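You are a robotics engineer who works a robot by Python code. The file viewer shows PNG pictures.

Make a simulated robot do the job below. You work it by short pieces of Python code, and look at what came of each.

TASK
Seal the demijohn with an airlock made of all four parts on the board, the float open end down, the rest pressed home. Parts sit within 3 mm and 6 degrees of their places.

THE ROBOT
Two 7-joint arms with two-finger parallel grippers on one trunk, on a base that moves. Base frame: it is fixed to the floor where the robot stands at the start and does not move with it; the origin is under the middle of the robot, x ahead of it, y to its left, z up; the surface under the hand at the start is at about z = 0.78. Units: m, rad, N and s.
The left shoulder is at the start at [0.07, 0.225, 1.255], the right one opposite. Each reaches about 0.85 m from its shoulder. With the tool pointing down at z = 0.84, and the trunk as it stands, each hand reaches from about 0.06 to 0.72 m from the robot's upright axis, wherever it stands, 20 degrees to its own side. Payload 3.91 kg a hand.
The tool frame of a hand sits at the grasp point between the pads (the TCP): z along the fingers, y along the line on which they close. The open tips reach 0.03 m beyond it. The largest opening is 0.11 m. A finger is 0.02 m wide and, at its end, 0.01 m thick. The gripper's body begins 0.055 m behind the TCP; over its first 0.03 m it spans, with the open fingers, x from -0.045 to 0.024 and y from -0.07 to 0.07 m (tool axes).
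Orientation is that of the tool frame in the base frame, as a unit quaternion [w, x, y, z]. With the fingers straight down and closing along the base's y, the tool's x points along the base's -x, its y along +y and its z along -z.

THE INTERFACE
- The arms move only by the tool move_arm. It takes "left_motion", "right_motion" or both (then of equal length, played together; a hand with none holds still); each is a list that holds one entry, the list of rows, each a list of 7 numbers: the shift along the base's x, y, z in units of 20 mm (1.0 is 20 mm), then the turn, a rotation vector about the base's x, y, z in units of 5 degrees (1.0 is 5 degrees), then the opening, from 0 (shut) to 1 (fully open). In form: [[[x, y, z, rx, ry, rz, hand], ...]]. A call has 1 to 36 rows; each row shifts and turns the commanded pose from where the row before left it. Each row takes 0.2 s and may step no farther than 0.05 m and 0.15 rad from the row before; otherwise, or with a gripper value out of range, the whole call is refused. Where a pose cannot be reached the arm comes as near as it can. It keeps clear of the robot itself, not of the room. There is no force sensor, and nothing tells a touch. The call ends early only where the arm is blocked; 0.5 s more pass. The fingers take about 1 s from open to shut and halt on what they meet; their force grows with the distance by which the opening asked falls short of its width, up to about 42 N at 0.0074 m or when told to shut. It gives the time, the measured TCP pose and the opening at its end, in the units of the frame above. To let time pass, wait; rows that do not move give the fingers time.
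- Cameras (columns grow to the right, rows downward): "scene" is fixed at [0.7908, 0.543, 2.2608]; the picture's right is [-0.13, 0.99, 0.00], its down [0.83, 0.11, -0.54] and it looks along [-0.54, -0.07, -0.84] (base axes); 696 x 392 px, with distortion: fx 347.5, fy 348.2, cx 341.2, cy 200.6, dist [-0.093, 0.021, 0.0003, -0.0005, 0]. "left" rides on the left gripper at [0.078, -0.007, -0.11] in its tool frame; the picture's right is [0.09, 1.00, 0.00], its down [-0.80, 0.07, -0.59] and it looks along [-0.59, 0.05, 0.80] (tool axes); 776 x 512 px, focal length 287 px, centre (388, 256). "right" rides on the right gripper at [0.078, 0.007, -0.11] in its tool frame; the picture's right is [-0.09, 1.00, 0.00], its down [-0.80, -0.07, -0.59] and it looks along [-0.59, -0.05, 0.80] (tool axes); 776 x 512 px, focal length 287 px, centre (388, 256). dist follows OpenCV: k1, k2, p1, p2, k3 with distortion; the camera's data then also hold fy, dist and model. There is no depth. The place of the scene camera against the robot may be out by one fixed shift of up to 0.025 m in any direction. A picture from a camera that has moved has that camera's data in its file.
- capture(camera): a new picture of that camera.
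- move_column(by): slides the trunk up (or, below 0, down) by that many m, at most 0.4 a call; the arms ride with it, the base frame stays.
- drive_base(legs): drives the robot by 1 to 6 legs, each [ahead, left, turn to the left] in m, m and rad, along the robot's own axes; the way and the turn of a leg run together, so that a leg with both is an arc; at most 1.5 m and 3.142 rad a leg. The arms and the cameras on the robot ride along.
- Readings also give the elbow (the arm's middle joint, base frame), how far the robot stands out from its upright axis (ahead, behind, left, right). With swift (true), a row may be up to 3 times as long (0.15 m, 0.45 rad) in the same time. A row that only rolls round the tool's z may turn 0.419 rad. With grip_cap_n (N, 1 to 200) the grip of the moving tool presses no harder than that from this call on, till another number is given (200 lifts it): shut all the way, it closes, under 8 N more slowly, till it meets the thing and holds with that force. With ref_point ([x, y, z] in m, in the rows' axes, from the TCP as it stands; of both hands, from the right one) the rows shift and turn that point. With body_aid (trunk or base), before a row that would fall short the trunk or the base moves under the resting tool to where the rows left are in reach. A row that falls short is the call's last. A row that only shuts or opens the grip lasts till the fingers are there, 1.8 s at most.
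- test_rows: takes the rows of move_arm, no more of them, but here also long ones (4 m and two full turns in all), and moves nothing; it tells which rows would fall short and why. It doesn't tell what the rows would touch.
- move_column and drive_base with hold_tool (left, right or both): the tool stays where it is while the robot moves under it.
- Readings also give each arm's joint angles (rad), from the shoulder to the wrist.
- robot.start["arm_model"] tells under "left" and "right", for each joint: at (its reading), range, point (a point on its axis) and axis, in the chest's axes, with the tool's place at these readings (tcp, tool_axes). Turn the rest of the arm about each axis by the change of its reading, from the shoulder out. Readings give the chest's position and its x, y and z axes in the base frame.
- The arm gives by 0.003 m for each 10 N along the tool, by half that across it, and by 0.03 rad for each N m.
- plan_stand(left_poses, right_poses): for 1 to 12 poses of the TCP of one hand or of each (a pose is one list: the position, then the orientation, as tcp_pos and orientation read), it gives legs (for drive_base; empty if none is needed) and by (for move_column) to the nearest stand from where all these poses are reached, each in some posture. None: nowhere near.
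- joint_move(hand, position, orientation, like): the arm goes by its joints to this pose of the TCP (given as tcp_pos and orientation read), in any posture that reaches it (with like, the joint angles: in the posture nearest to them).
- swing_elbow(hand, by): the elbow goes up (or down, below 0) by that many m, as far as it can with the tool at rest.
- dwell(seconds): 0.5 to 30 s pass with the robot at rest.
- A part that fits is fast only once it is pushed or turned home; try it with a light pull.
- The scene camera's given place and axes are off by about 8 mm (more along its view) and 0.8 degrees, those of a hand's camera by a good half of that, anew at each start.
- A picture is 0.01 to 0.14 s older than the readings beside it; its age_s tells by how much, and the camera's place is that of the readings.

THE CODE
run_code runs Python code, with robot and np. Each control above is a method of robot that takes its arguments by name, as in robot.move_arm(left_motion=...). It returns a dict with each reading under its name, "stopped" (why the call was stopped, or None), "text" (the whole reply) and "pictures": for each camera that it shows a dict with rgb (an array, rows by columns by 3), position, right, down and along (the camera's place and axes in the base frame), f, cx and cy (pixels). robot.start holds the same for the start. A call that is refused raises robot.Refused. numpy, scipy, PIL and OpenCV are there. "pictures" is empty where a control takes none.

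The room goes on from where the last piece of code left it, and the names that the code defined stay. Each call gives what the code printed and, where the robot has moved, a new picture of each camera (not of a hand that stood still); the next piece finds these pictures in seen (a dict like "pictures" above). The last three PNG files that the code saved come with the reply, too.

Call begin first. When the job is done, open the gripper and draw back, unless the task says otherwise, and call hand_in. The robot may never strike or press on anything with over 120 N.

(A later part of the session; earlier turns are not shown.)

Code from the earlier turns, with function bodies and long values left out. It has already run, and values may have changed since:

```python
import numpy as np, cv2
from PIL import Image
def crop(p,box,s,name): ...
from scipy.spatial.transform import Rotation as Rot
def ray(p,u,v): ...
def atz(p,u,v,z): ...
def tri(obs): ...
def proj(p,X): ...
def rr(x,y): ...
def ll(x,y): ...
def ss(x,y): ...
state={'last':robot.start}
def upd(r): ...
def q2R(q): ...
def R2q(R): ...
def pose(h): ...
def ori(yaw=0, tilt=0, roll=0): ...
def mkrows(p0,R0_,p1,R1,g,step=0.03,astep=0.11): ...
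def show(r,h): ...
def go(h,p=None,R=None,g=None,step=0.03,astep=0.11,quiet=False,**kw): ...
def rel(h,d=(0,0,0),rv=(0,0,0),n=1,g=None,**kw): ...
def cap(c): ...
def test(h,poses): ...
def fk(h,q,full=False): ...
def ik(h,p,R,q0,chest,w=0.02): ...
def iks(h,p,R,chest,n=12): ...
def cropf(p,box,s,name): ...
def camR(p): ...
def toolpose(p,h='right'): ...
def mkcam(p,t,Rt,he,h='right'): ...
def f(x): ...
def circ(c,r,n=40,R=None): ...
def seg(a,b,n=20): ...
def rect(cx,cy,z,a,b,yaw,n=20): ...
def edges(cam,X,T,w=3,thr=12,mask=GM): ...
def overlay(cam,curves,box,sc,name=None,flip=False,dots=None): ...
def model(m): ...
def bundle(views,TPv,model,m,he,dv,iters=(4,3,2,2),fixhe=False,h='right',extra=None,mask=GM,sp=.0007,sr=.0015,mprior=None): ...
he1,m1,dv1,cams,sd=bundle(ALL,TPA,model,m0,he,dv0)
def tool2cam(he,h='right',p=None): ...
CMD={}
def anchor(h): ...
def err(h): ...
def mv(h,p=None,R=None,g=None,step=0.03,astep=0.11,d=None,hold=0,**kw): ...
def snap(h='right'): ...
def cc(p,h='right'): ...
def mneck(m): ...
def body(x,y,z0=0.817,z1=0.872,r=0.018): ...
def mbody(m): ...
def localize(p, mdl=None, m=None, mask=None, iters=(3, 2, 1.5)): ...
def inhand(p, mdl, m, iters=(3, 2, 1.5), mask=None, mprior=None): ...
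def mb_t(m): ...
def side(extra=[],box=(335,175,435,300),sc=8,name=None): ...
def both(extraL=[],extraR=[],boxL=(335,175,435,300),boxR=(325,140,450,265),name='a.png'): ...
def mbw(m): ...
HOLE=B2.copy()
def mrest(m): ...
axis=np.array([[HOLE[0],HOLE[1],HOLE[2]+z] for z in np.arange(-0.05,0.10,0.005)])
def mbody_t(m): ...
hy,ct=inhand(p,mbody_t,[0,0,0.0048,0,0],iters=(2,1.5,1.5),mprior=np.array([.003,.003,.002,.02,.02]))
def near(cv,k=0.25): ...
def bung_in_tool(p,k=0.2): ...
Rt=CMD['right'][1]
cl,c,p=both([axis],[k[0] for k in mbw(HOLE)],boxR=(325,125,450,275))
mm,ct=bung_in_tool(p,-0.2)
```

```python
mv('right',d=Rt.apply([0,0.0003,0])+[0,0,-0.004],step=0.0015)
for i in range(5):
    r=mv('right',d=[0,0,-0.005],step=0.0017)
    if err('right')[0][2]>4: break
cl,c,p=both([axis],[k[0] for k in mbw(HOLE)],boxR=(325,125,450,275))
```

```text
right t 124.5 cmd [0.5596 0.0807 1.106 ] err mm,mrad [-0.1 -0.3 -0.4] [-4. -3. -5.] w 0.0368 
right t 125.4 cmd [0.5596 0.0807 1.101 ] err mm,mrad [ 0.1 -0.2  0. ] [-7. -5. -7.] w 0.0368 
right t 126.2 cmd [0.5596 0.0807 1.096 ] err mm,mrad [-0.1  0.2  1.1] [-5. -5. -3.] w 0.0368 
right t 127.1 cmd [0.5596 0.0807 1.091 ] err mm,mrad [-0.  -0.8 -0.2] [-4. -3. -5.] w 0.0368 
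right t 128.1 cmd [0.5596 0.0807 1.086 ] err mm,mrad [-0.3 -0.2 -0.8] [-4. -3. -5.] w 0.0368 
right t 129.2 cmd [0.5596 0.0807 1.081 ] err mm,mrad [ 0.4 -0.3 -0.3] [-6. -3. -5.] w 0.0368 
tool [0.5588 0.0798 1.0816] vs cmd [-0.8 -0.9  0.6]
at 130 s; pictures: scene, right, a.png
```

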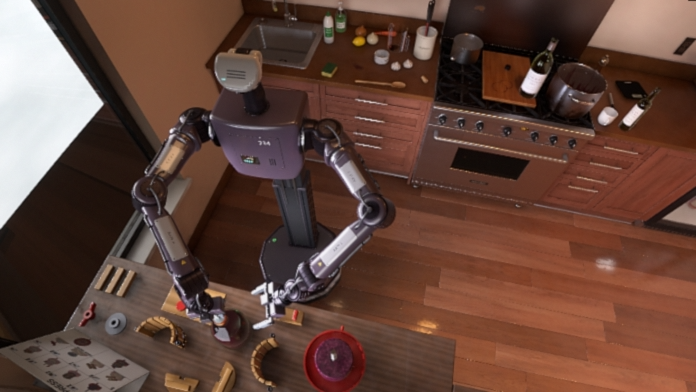

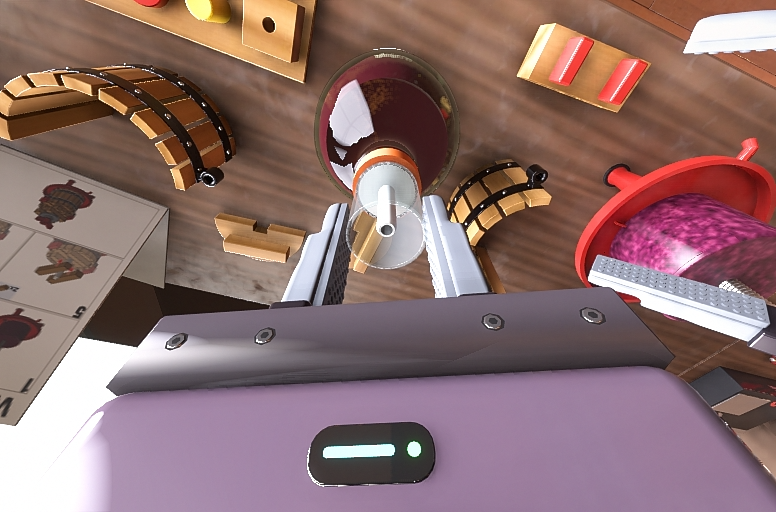

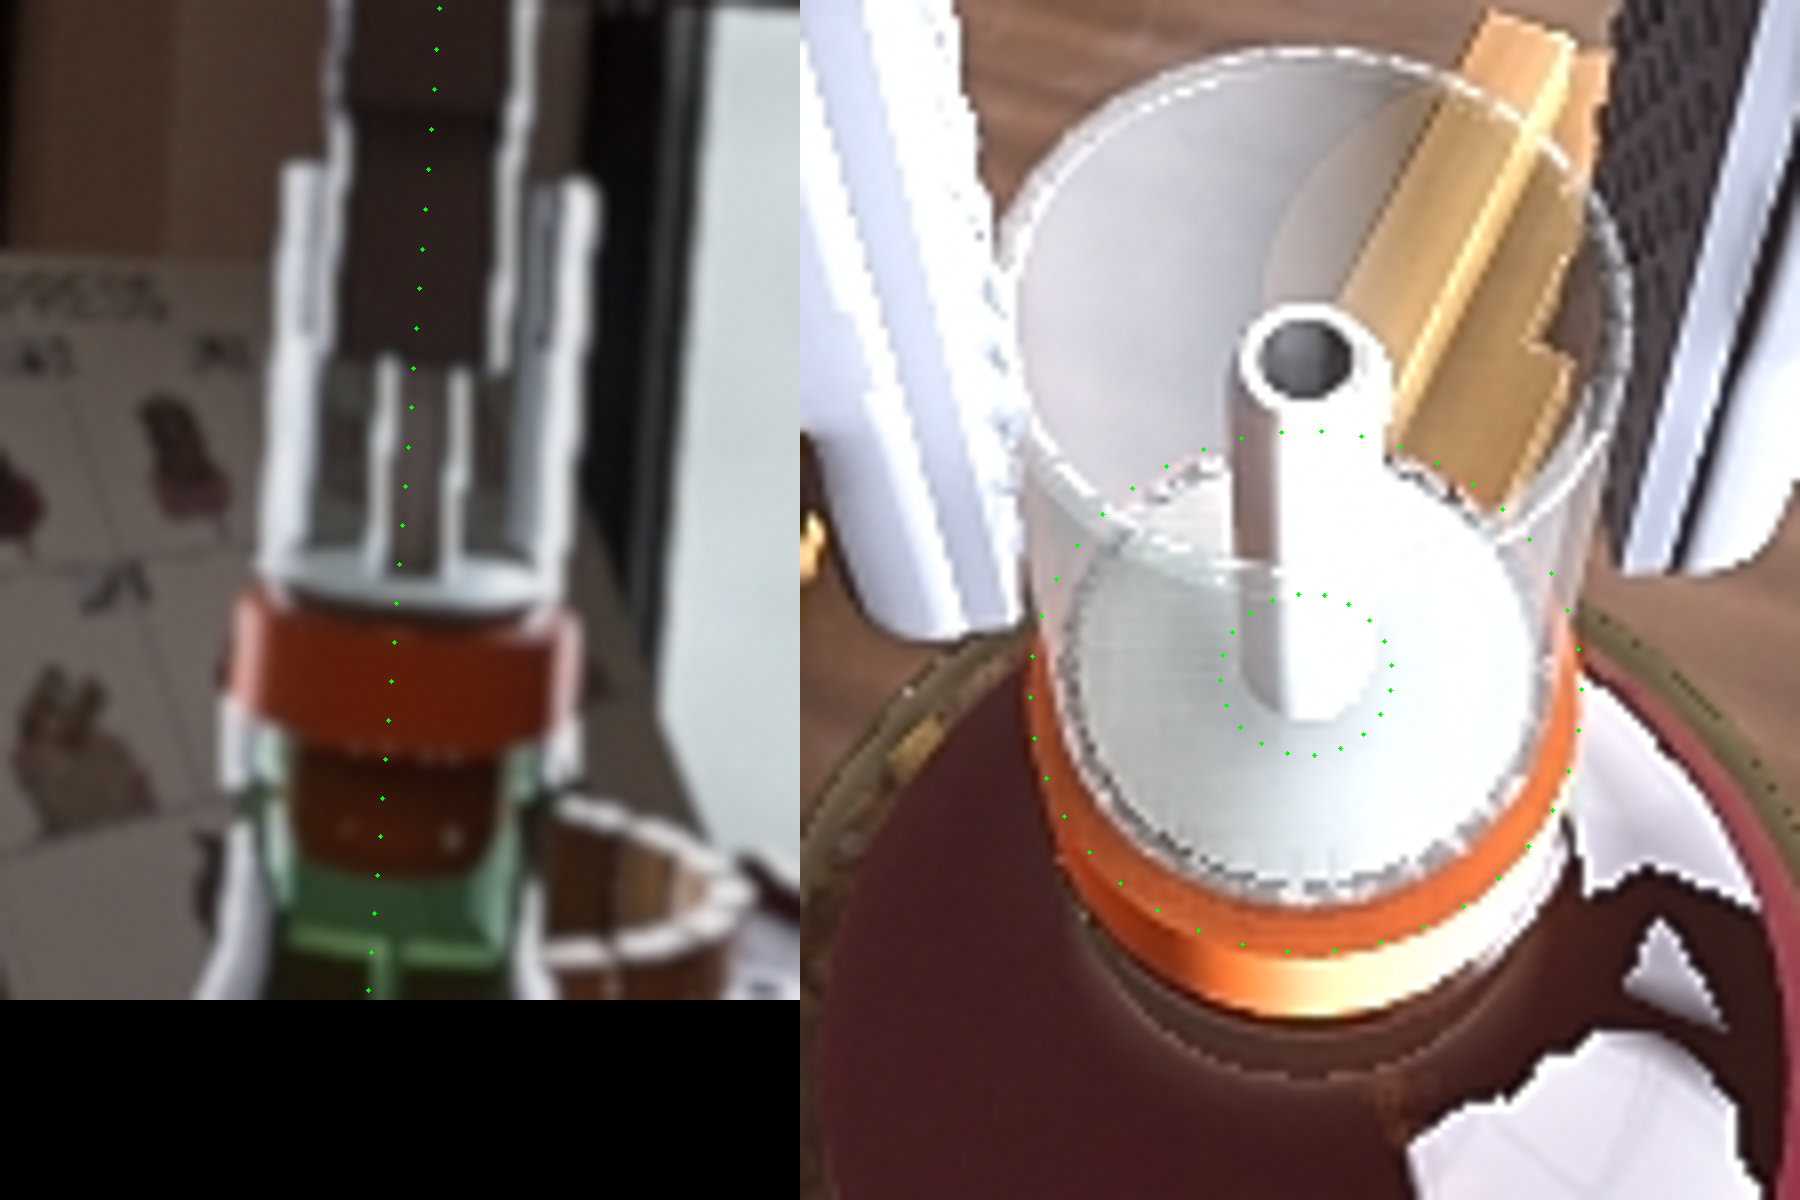

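```python
for i in range(3):
    r=mv('right',d=[0,0,-0.003],step=0.001,hold=1); print(r['right_tcp_pos'])
cl,c,p=both([axis],[k[0] for k in mbw(HOLE)],boxR=(325,125,450,275))
zs=state['last']['right_tcp_pos'][2]
print(inhand(p,mbody_t,hy,iters=(2,1.5,1.5),mprior=np.array([.003,.003,.002,.02,.02]))[0].round(4),hy.round(4))
for z in (zs-0.003,zs,zs+0.002):
    r=mv('right',[*CMD['right'][0][:2],z],step=0.001,hold=1); print(r['right_tcp_pos'])
cl,c,p=both([axis],[k[0] for k in mbw(HOLE)],boxR=(325,125,450,275),name='b.png')
```

```text
right t 131.0 cmd [0.5596 0.0807 1.078 ] err mm,mrad [ 0.3 -0.2  2.6] [-4. -3. -5.] w 0.0368 
[0.5599, 0.0805, 1.0806]
right t 131.9 cmd [0.5596 0.0807 1.075 ] err mm,mrad [ 0.4 -0.3  5.6] [-2. -2. -5.] w 0.0368 
[0.56, 0.0804, 1.0806]
right t 132.8 cmd [0.5596 0.0807 1.072 ] err mm,mrad [ 0.4 -0.3  8.6] [-2. -2. -5.] w 0.0368 
[0.56, 0.0804, 1.0806]
tool [0.5589 0.0797 1.0814] vs cmd [-0.7 -1.   9.4]
n 82 med 0.284
[ 0.0019  0.0003  0.0038 -0.0058 -0.0263] [ 0.0018  0.0003  0.004   0.0062 -0.0256]
right t 135.3 cmd [0.5596 0.0807 1.0776] err mm,mrad [ 0.5 -0.3  3. ] [-2. -2. -5.] w 0.0368 
[0.5601, 0.0804, 1.0806]
right t 136.2 cmd [0.5596 0.0807 1.0806] err mm,mrad [ 0.4 -0.1  0.1] [-6. -3. -5.] w 0.0368 
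[0.56, 0.0806, 1.0807]
right t 137.1 cmd [0.5596 0.0807 1.0826] err mm,mrad [ 0.3 -0.9 -1.7] [-4. -3. -3.] w 0.0368 
[0.5599, 0.0798, 1.0809]
tool [0.5596 0.08   1.0821] vs cmd [-0.  -0.7 -0.5]
at 138 s; pictures: scene, a.png, b.png
```

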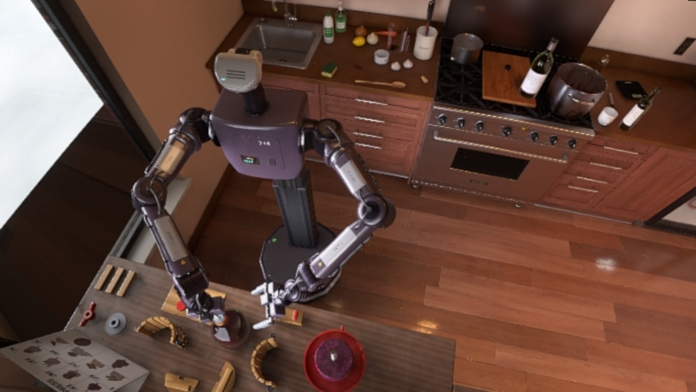

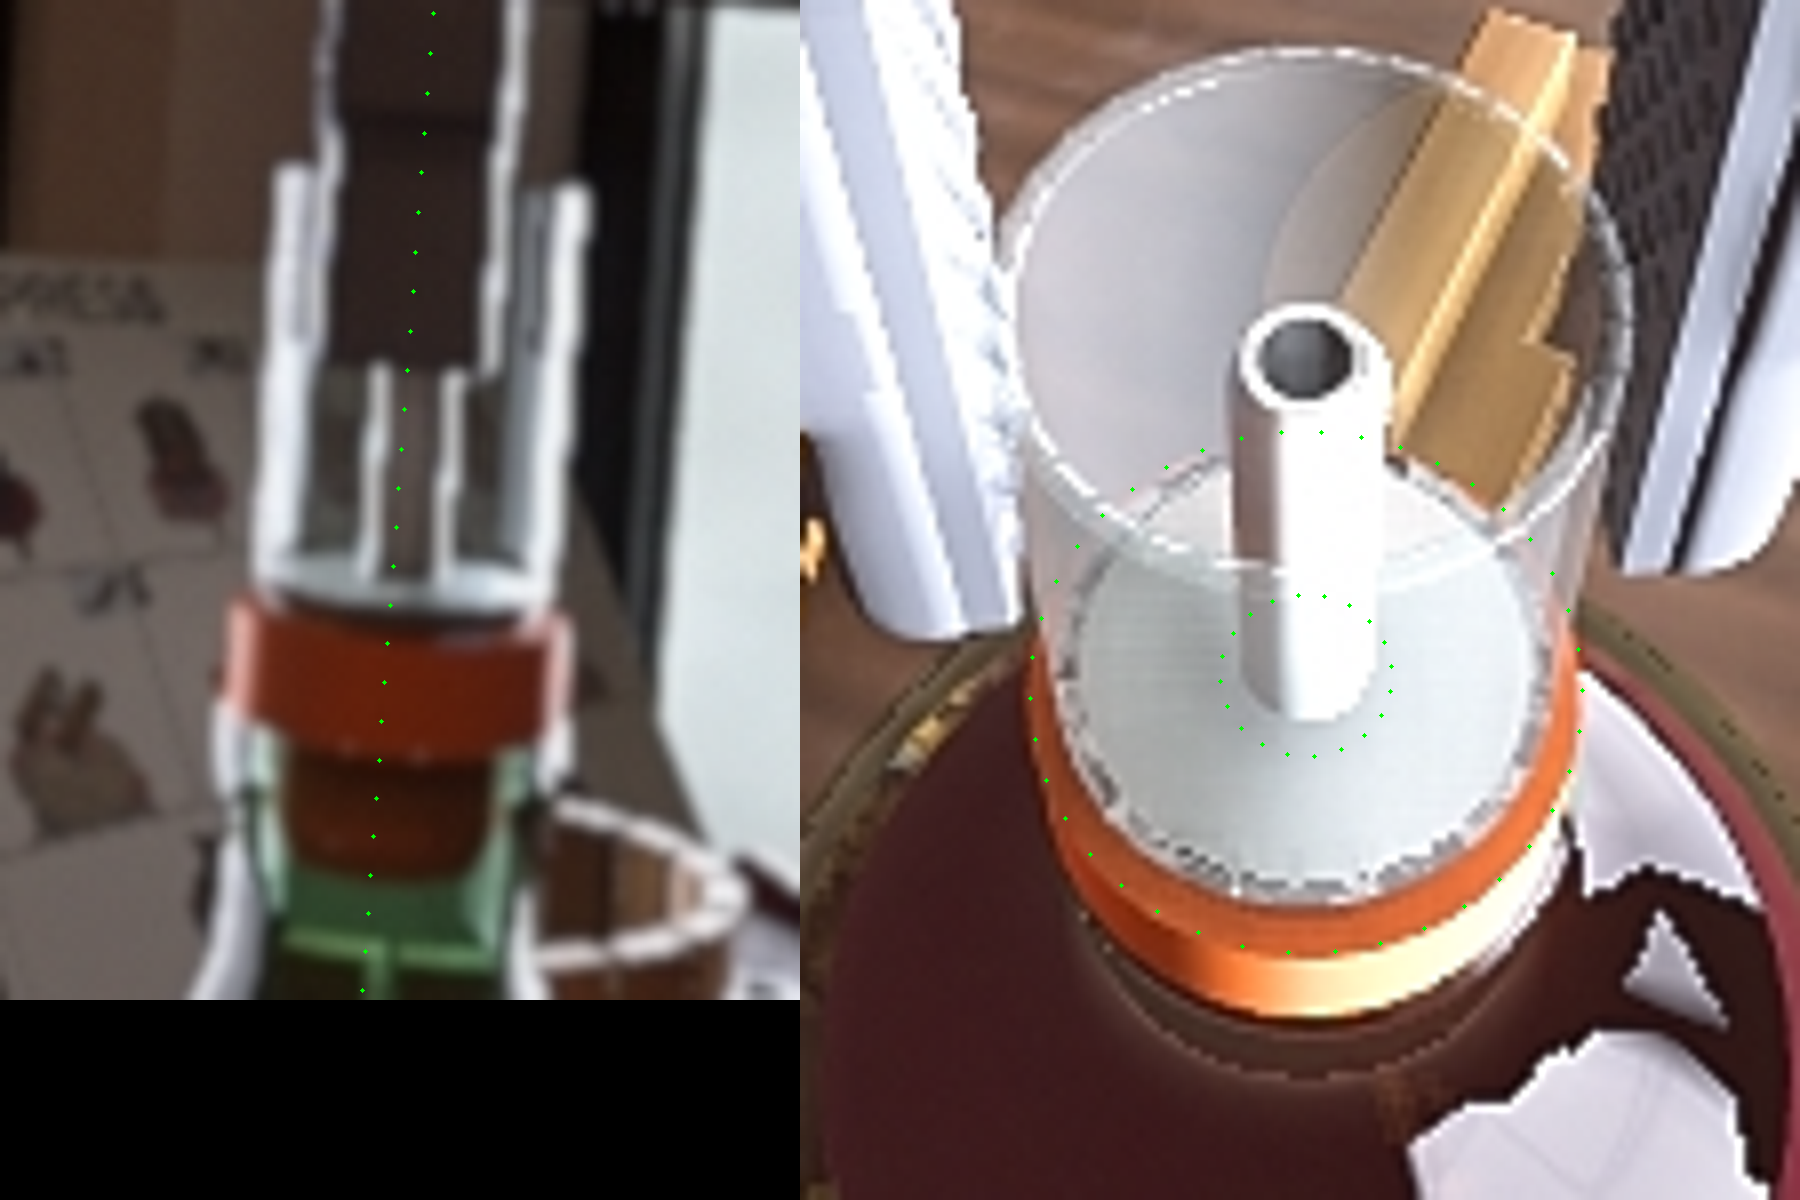

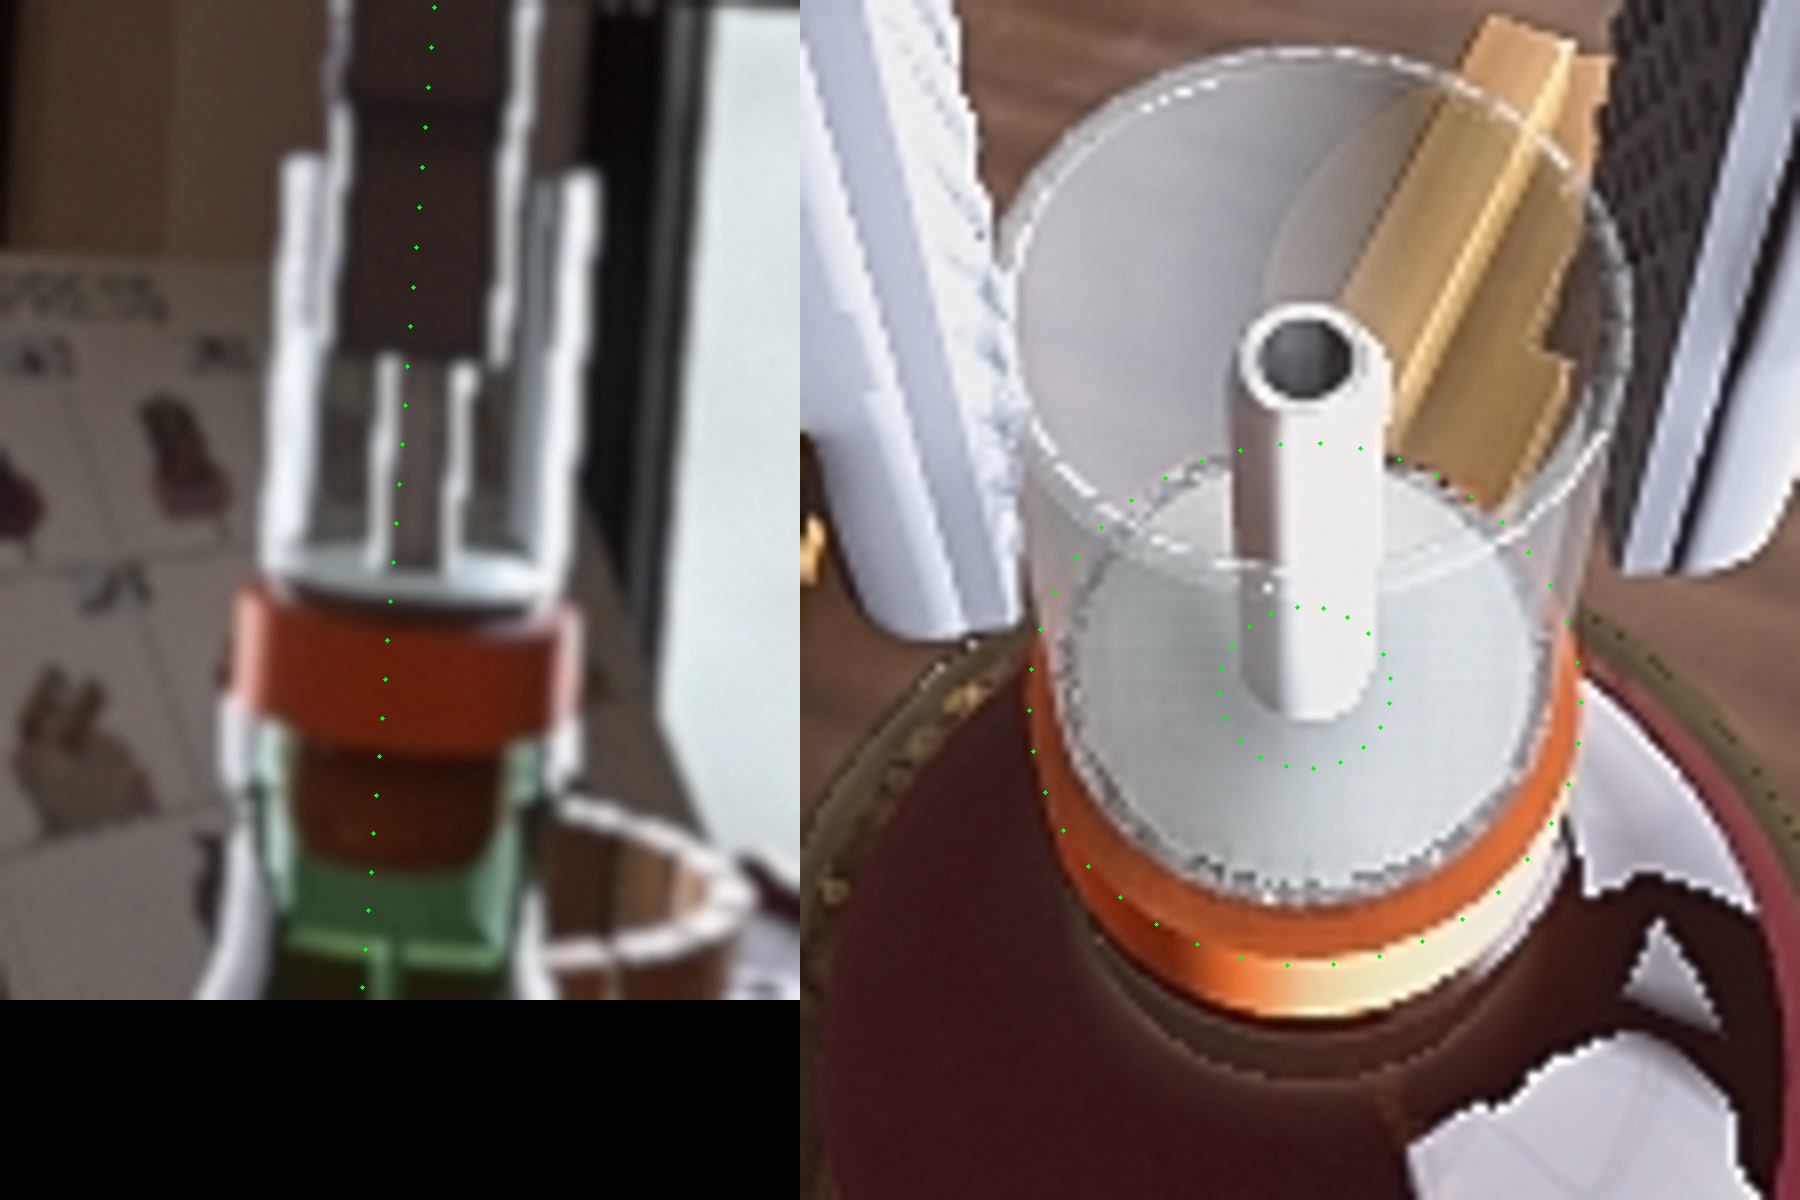

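```python
def shift(a,b,box):
    x0,y0,x1,y1=box
    A=cv2.cvtColor(a,cv2.COLOR_RGB2GRAY).astype(np.float32); B=cv2.cvtColor(b,cv2.COLOR_RGB2GRAY).astype(np.float32)
    Wm=np.array([[1,0,x0],[0,1,y0]],np.float32)
    try: _,Wm=cv2.findTransformECC(A[y0:y1,x0:x1],B,Wm,cv2.MOTION_TRANSLATION,(3,100,1e-6),None,1)
    except cv2.error: return np.array([np.nan,np.nan])
    return Wm[:,2]-[x0,y0]
def fb(x0,y0,x1,y1): # box in the flipped 8x side picture -> raw
    return (435-x1//8,300-y1//8,435-x0//8,300-y0//8)
BOX=dict(neck=fb(200,900,560,1100),bung=fb(290,680,510,890),body=fb(250,480,580,620),fing=fb(330,300,520,420))
def meas(ref):
    im=snap('left')['rgb']; s_={k:shift(ref,im,b) for k,b in BOX.items()}
    print('   up px vs neck:',{k:round(float(v[1]-s_['neck'][1]),2) for k,v in s_.items()}); return im
xy=CMD['right'][0][:2]
mv('right',[*xy,1.0795],step=0.001,hold=1,grip_cap_n=200)
ref=snap('left')['rgb']
for z in (1.075,1.071,1.068,1.075,1.080,1.082,1.0835,1.085):
    r=mv('right',[*xy,z],step=0.0012,hold=1); meas(ref)
cl,c,p=both([axis],[k[0] for k in mbw(HOLE)],boxR=(325,125,450,275))
```

```text
right t 139.2 cmd [0.5596 0.0807 1.0795] err mm,mrad [-0.1 -0.9  1.1] [ 3. -4. -3.] w 0.0367 
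right t 140.8 cmd [0.5596 0.0807 1.075 ] err mm,mrad [-0.1 -0.9  5.6] [ 3. -4. -3.] w 0.0367 
   up px vs neck: {'neck': 0.0, 'bung': -0.01, 'body': -0.05, 'fing': -0.02}
right t 142.4 cmd [0.5596 0.0807 1.071 ] err mm,mrad [-0.1 -0.8  9.6] [-2. -2. -5.] w 0.0367 
   up px vs neck: {'neck': 0.0, 'bung': -0.32, 'body': -0.13, 'fing': -0.02}
right t 143.8 cmd [0.5596 0.0807 1.068 ] err mm,mrad [-0.1 -0.8 12.6] [-2. -2. -5.] w 0.0367 
   up px vs neck: {'neck': 0.0, 'bung': -0.27, 'body': -0.1, 'fing': -0.08}
right t 145.8 cmd [0.5596 0.0807 1.075 ] err mm,mrad [-0.  -0.9  5.6] [ 0.  0. -3.] w 0.0367 
   up px vs neck: {'neck': 0.0, 'bung': 0.03, 'body': -0.12, 'fing': -0.02}
right t 147.6 cmd [0.5596 0.0807 1.08  ] err mm,mrad [-0.1 -0.8  0.6] [ 3. -4. -5.] w 0.0367 
   up px vs neck: {'neck': 0.0, 'bung': -0.16, 'body': -0.01, 'fing': -0.2}
right t 148.8 cmd [0.5596 0.0807 1.082 ] err mm,mrad [-0.  -0.8 -1.4] [ 2. -2. -3.] w 0.0367 
   up px vs neck: {'neck': 0.0, 'bung': -0.06, 'body': -0.07, 'fing': -0.12}
right t 150.0 cmd [0.5596 0.0807 1.0835] err mm,mrad [-0.  -0.8 -2.4] [ 2.  0. -3.] w 0.0367 
   up px vs neck: {'neck': 0.0, 'bung': 0.79, 'body': 0.96, 'fing': 0.76}
right t 151.2 cmd [0.5596 0.0807 1.085 ] err mm,mrad [ 0.2 -1.9 -2.2] [ 0. -2. -3.] w 0.0367 
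   up px vs neck: {'neck': 0.0, 'bung': 2.03, 'body': 2.04, 'fing': 2.24}
tool [0.5595 0.08   1.0827] vs cmd [-0.2 -0.7 -2.3]
at 153 s; pictures: scene, a.png
```

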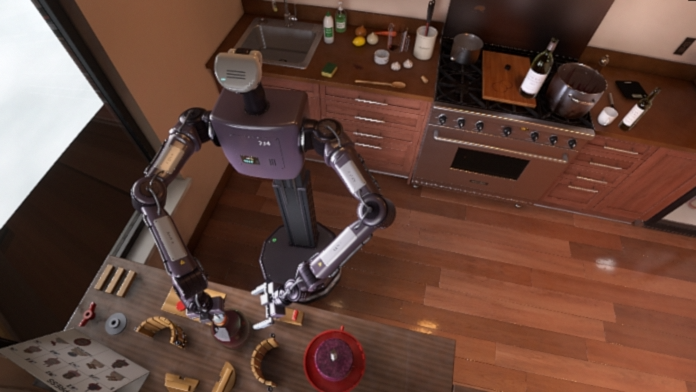

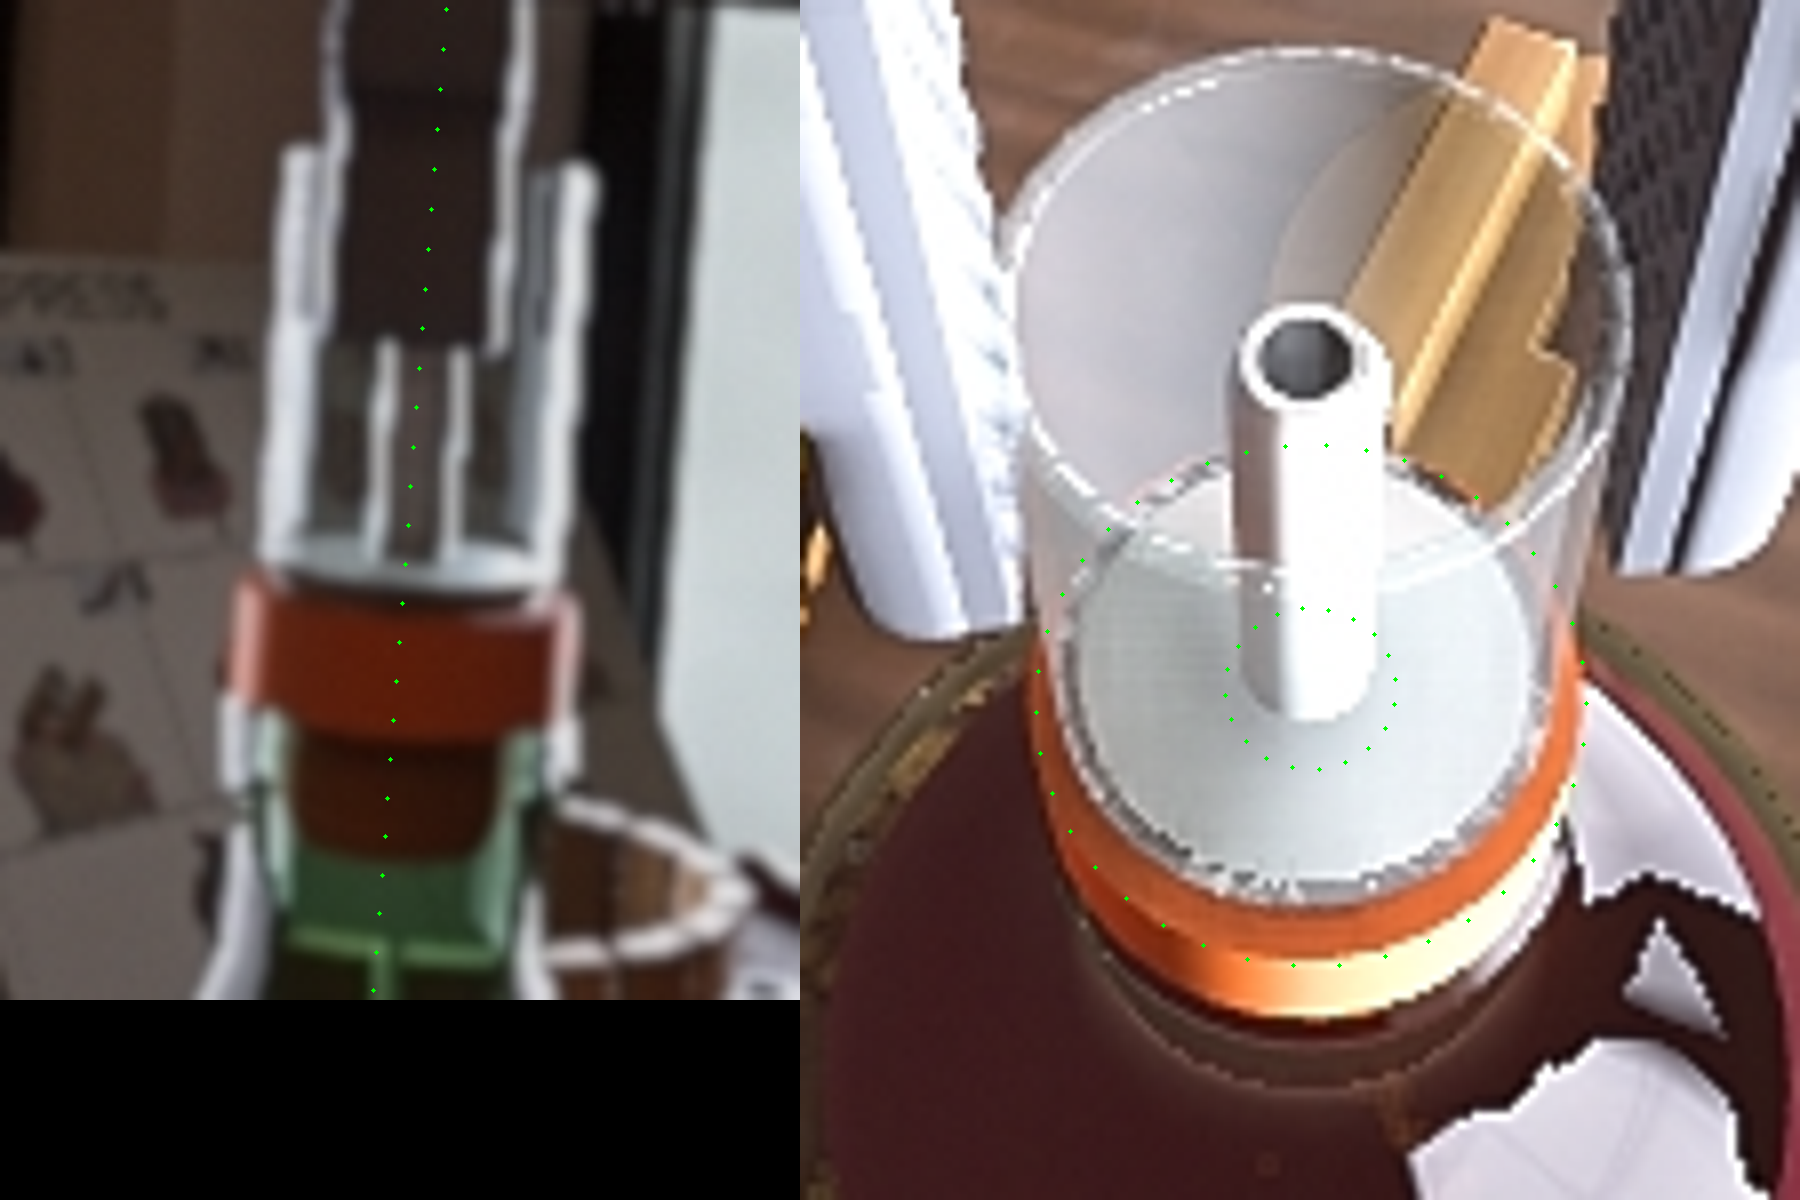

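```python
for z in (1.084,1.083,1.082,1.081,1.080,1.079,1.078,1.077,1.075):
    r=mv('right',[*xy,z],step=0.0012,hold=1); meas(ref)
cl,c,p=both([axis],[k[0] for k in mbw(HOLE)],boxR=(325,125,450,275))
```

```text
right t 153.2 cmd [0.5596 0.0807 1.084 ] err mm,mrad [ 0.8 -0.3 -1.4] [ 0. -2. -5.] w 0.0367 
   up px vs neck: {'neck': 0.0, 'bung': 1.5, 'body': 1.67, 'fing': 2.12}
right t 154.3 cmd [0.5596 0.0807 1.083 ] err mm,mrad [-0.1 -0.7 -1.6] [ 2. -2. -5.] w 0.0367 
   up px vs neck: {'neck': 0.0, 'bung': 0.8, 'body': 0.96, 'fing': 1.18}
right t 155.3 cmd [0.5596 0.0807 1.082 ] err mm,mrad [ 0.1  0.3 -1.3] [ 4. -1. -5.] w 0.0367 
   up px vs neck: {'neck': 0.0, 'bung': 0.08, 'body': 0.08, 'fing': 0.25}
right t 156.3 cmd [0.5596 0.0807 1.081 ] err mm,mrad [ 0.1  0.5 -0.3] [-2. -2. -5.] w 0.0367 
   up px vs neck: {'neck': 0.0, 'bung': 0.05, 'body': -0.01, 'fing': -0.03}
right t 157.3 cmd [0.5596 0.0807 1.08  ] err mm,mrad [0.1 0.4 0.7] [ 2. -2. -3.] w 0.0367 
   up px vs neck: {'neck': 0.0, 'bung': -0.12, 'body': -0.05, 'fing': -0.08}
right t 158.3 cmd [0.5596 0.0807 1.079 ] err mm,mrad [0.2 0.5 1.7] [ 0.  0. -3.] w 0.0367 
   up px vs neck: {'neck': 0.0, 'bung': -0.25, 'body': 0.02, 'fing': 0.32}
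right t 159.3 cmd [0.5596 0.0807 1.078 ] err mm,mrad [0.2 0.5 2.7] [ 0. -2. -3.] w 0.0367 
   up px vs neck: {'neck': 0.0, 'bung': -0.15, 'body': -0.06, 'fing': -0.2}
right t 160.3 cmd [0.5596 0.0807 1.077 ] err mm,mrad [0.2 0.4 3.7] [ 2. -2. -3.] w 0.0367 
   up px vs neck: {'neck': 0.0, 'bung': -0.02, 'body': -0.07, 'fing': -0.28}
right t 161.5 cmd [0.5596 0.0807 1.075 ] err mm,mrad [0.1 0.4 5.7] [ 2. -2. -3.] w 0.0367 
   up px vs neck: {'neck': 0.0, 'bung': 0.04, 'body': 0.01, 'fing': 0.11}
tool [0.5587 0.0803 1.081 ] vs cmd [-0.9 -0.4  6. ]
at 163 s; pictures: scene, a.png
```

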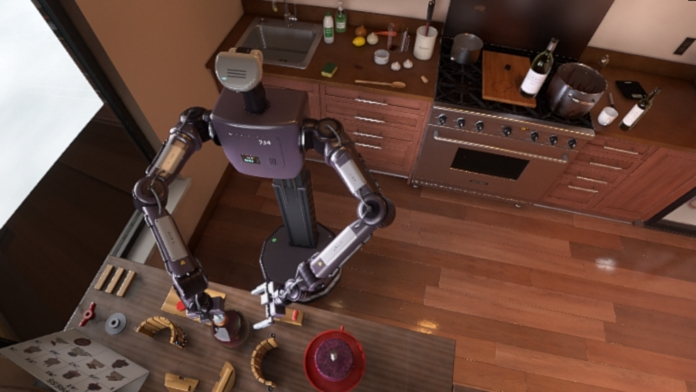

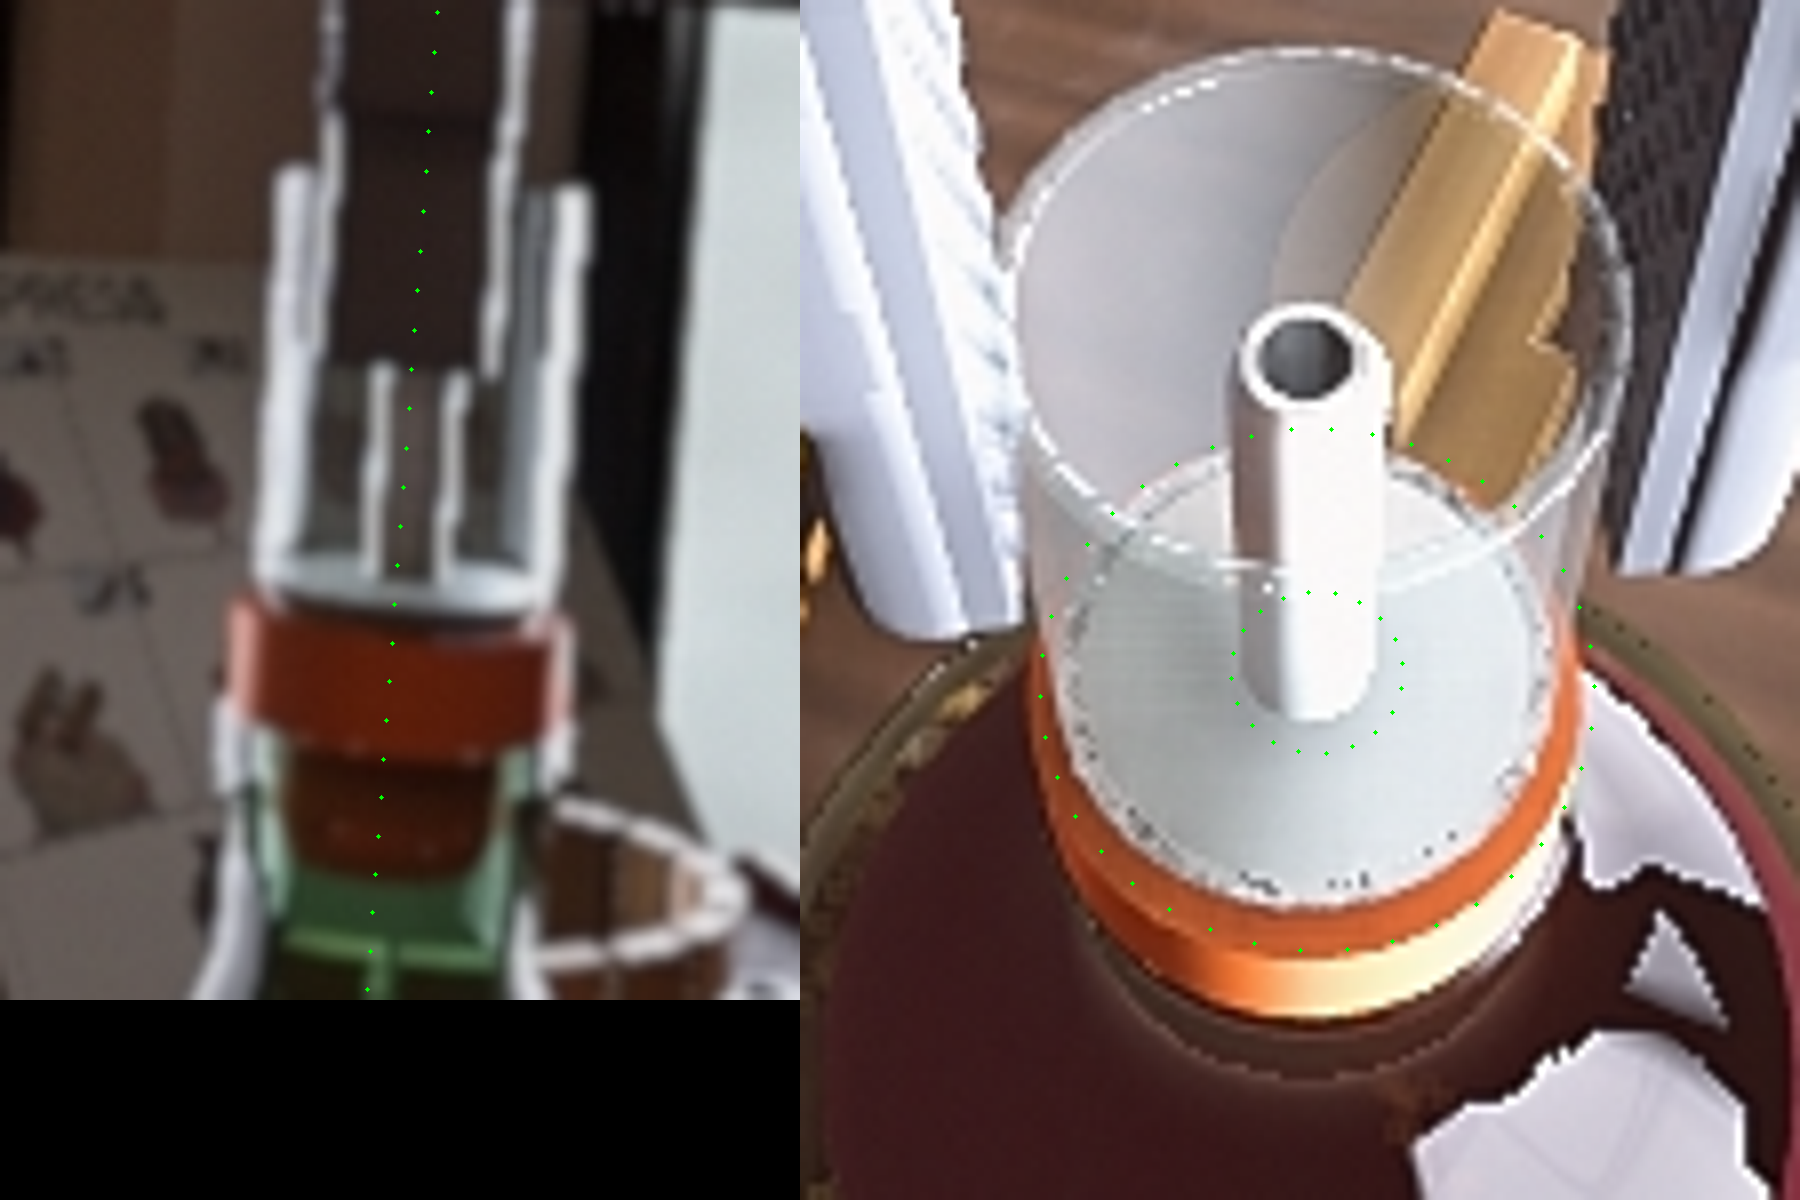

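```python
mv('right',[*xy,1.069],step=0.0015,hold=2)
mv('right',[*xy,1.0805],step=0.003)
mv('right',g=0.58)
BV=[]
mv('right',[HOLE[0],HOLE[1],1.125],step=0.012); BV.append(snap())
mv('right',[HOLE[0],HOLE[1],1.16]); BV.append(snap())
a,cl=side([axis],name='b.png')
mv('right',[HOLE[0]-0.01,HOLE[1],1.135],ori(0,20)); BV.append(snap())
mv('right',[HOLE[0]-0.02,HOLE[1]-0.02,1.135],ori(35,20)); BV.append(snap())
def mtop(m): return [circ(m[:3],0.0187,60),circ(m[:3]-[0,0,0.0072],0.0028,16),circ(m[:3]-[0,0,0.0072],0.0042,16)]
_,T2,_,cb,sd=bundle(BV,[toolpose(p) for p in BV],mtop,HOLE+[0,0,0.056],he1,np.zeros((len(BV),6)),iters=(3,2,1.5),fixhe=True,mask=None)
print(T2.round(4),sd[6:9].round(4))
ims=[]
for c in cb:
    u,v=proj(c,T2)[0].astype(int)
    ims.append(overlay(c,[k[0] for k in mtop(T2)+mbw(HOLE)],(u-45,v-90,u+45,v+40),5,None,True))
Image.fromarray(np.hstack(ims)).save('a.png')
```

```text
right t 164.5 cmd [0.5596 0.0807 1.069 ] err mm,mrad [ 0.1  0.5 11.6] [ 3. -4. -5.] w 0.0367 
right t 165.5 cmd [0.5596 0.0807 1.0805] err mm,mrad [0.3 0.6 0.2] [ 0.  0. -5.] w 0.0367 
right t 166.5 cmd [0.5596 0.0807 1.0805] err mm,mrad [-0.   0.9  0.5] [-0.  2. -5.] w 0.0638 
right t 167.7 cmd [0.5586 0.0797 1.125 ] err mm,mrad [-0.7 -0.   0.4] [ 0.  0. -5.] w 0.0638 
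right t 169.1 cmd [0.5586 0.0797 1.16  ] err mm,mrad [-1.7 -0.4  0.6] [ 0.  0. -5.] w 0.0638 
right t 171.6 cmd [0.5486 0.0797 1.135 ] err mm,mrad [ 0.3  0.5 -0.1] [-0. -1.  2.] w 0.0638 
right t 174.4 cmd [0.5386 0.0597 1.135 ] err mm,mrad [-1.1  0.8 -0.6] [ 2. -0. -2.] w 0.0638 
n 258 med 0.292
[0.5588 0.0802 1.0751] [0.0005 0.0004 0.0007]
at 175 s; pictures: scene, right, b.png, a.png
```

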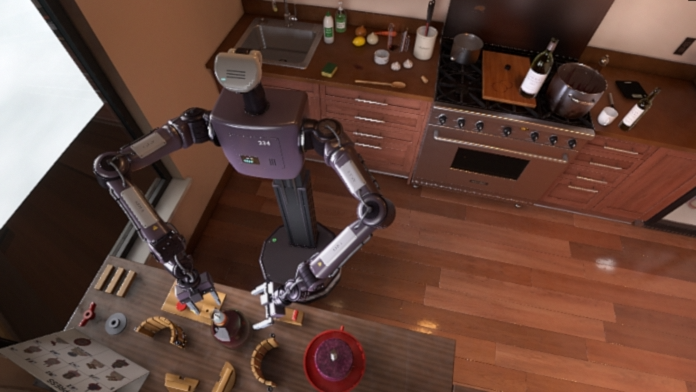

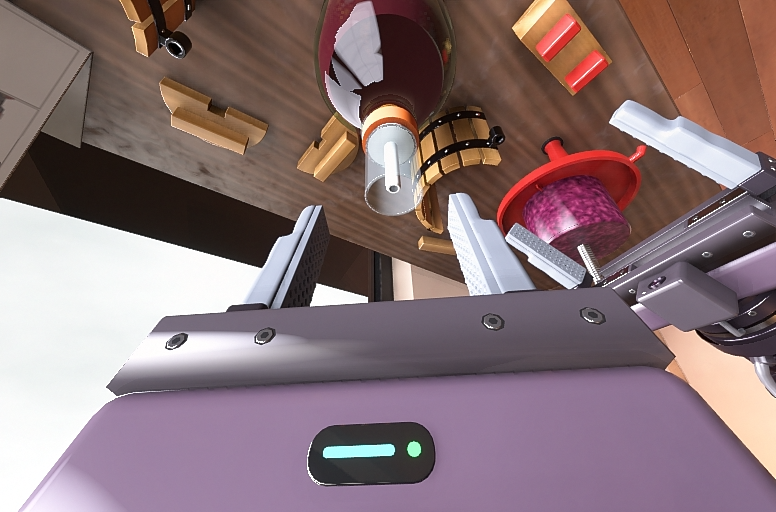

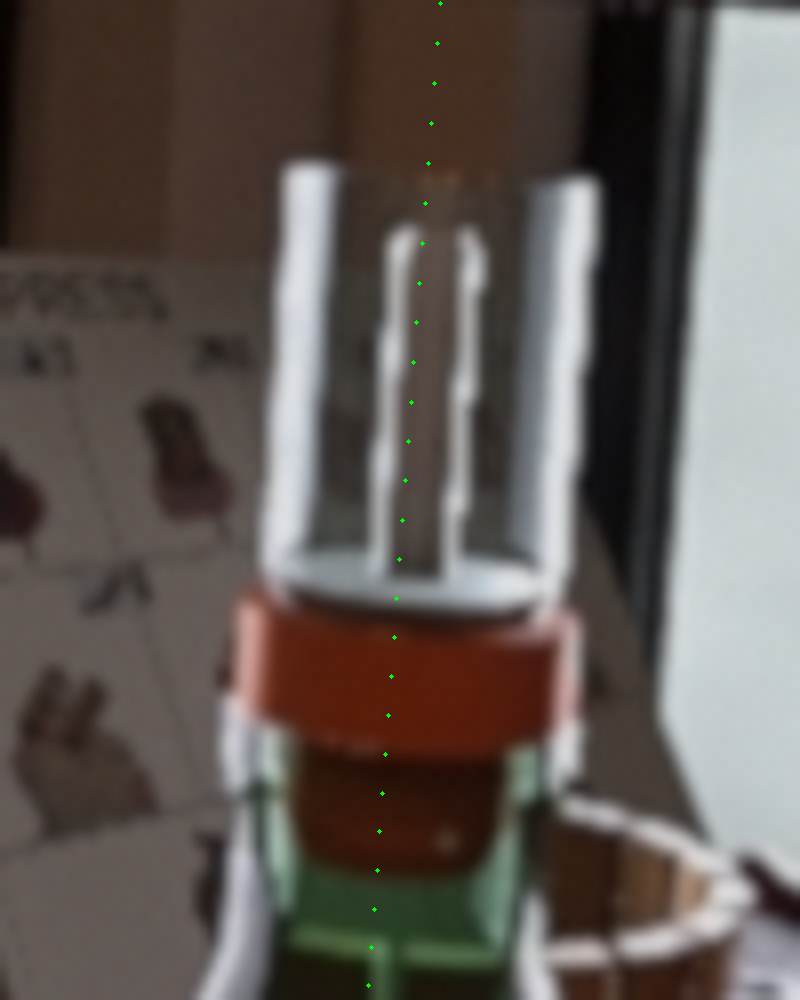

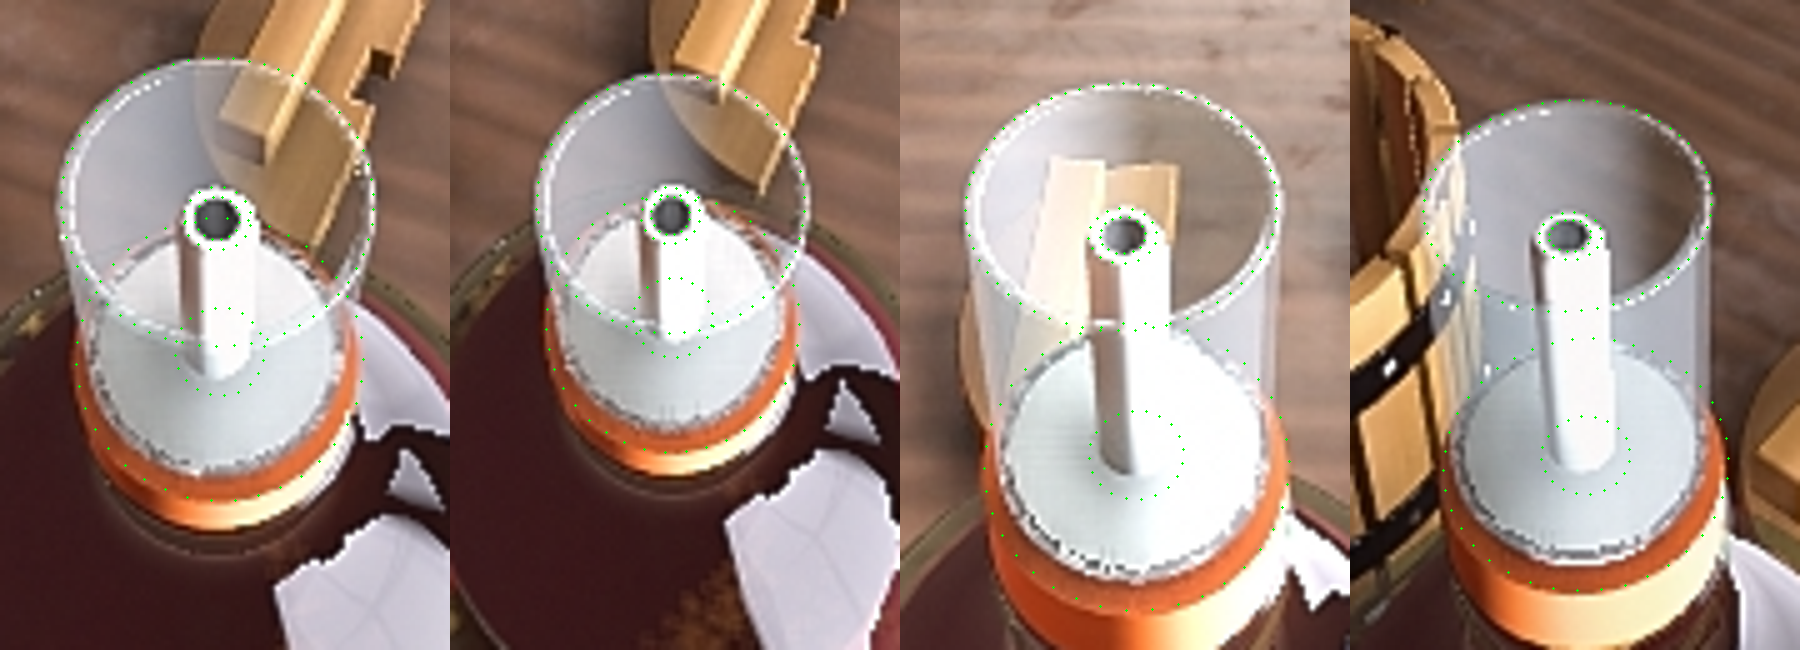

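```python
RIM=np.array([T2[0],T2[1]-0.0002,1.076])
for x,y in ((810,355),(680,332),(930,332),(610,295),(1000,275)):
    print(atz(cams[11],550-x/4,280-y/4,0.781).round(3))
c=cams[3]
g=[]
for z in (0.781,0.89): g.append(circ([0.64,-0.195,z],0.08,60)[0])
Image.fromarray(np.vstack([overlay(cams[3],g,(0,0,500,310),3),overlay(cams[13],g,(200,90,700,330),3)])).save('a.png')
```

```text
[ 0.57  -0.188  0.781]
[ 0.589 -0.148  0.781]
[ 0.576 -0.229  0.781]
[ 0.614 -0.126  0.781]
[ 0.605 -0.263  0.781]
at 175 s; pictures: a.png
```

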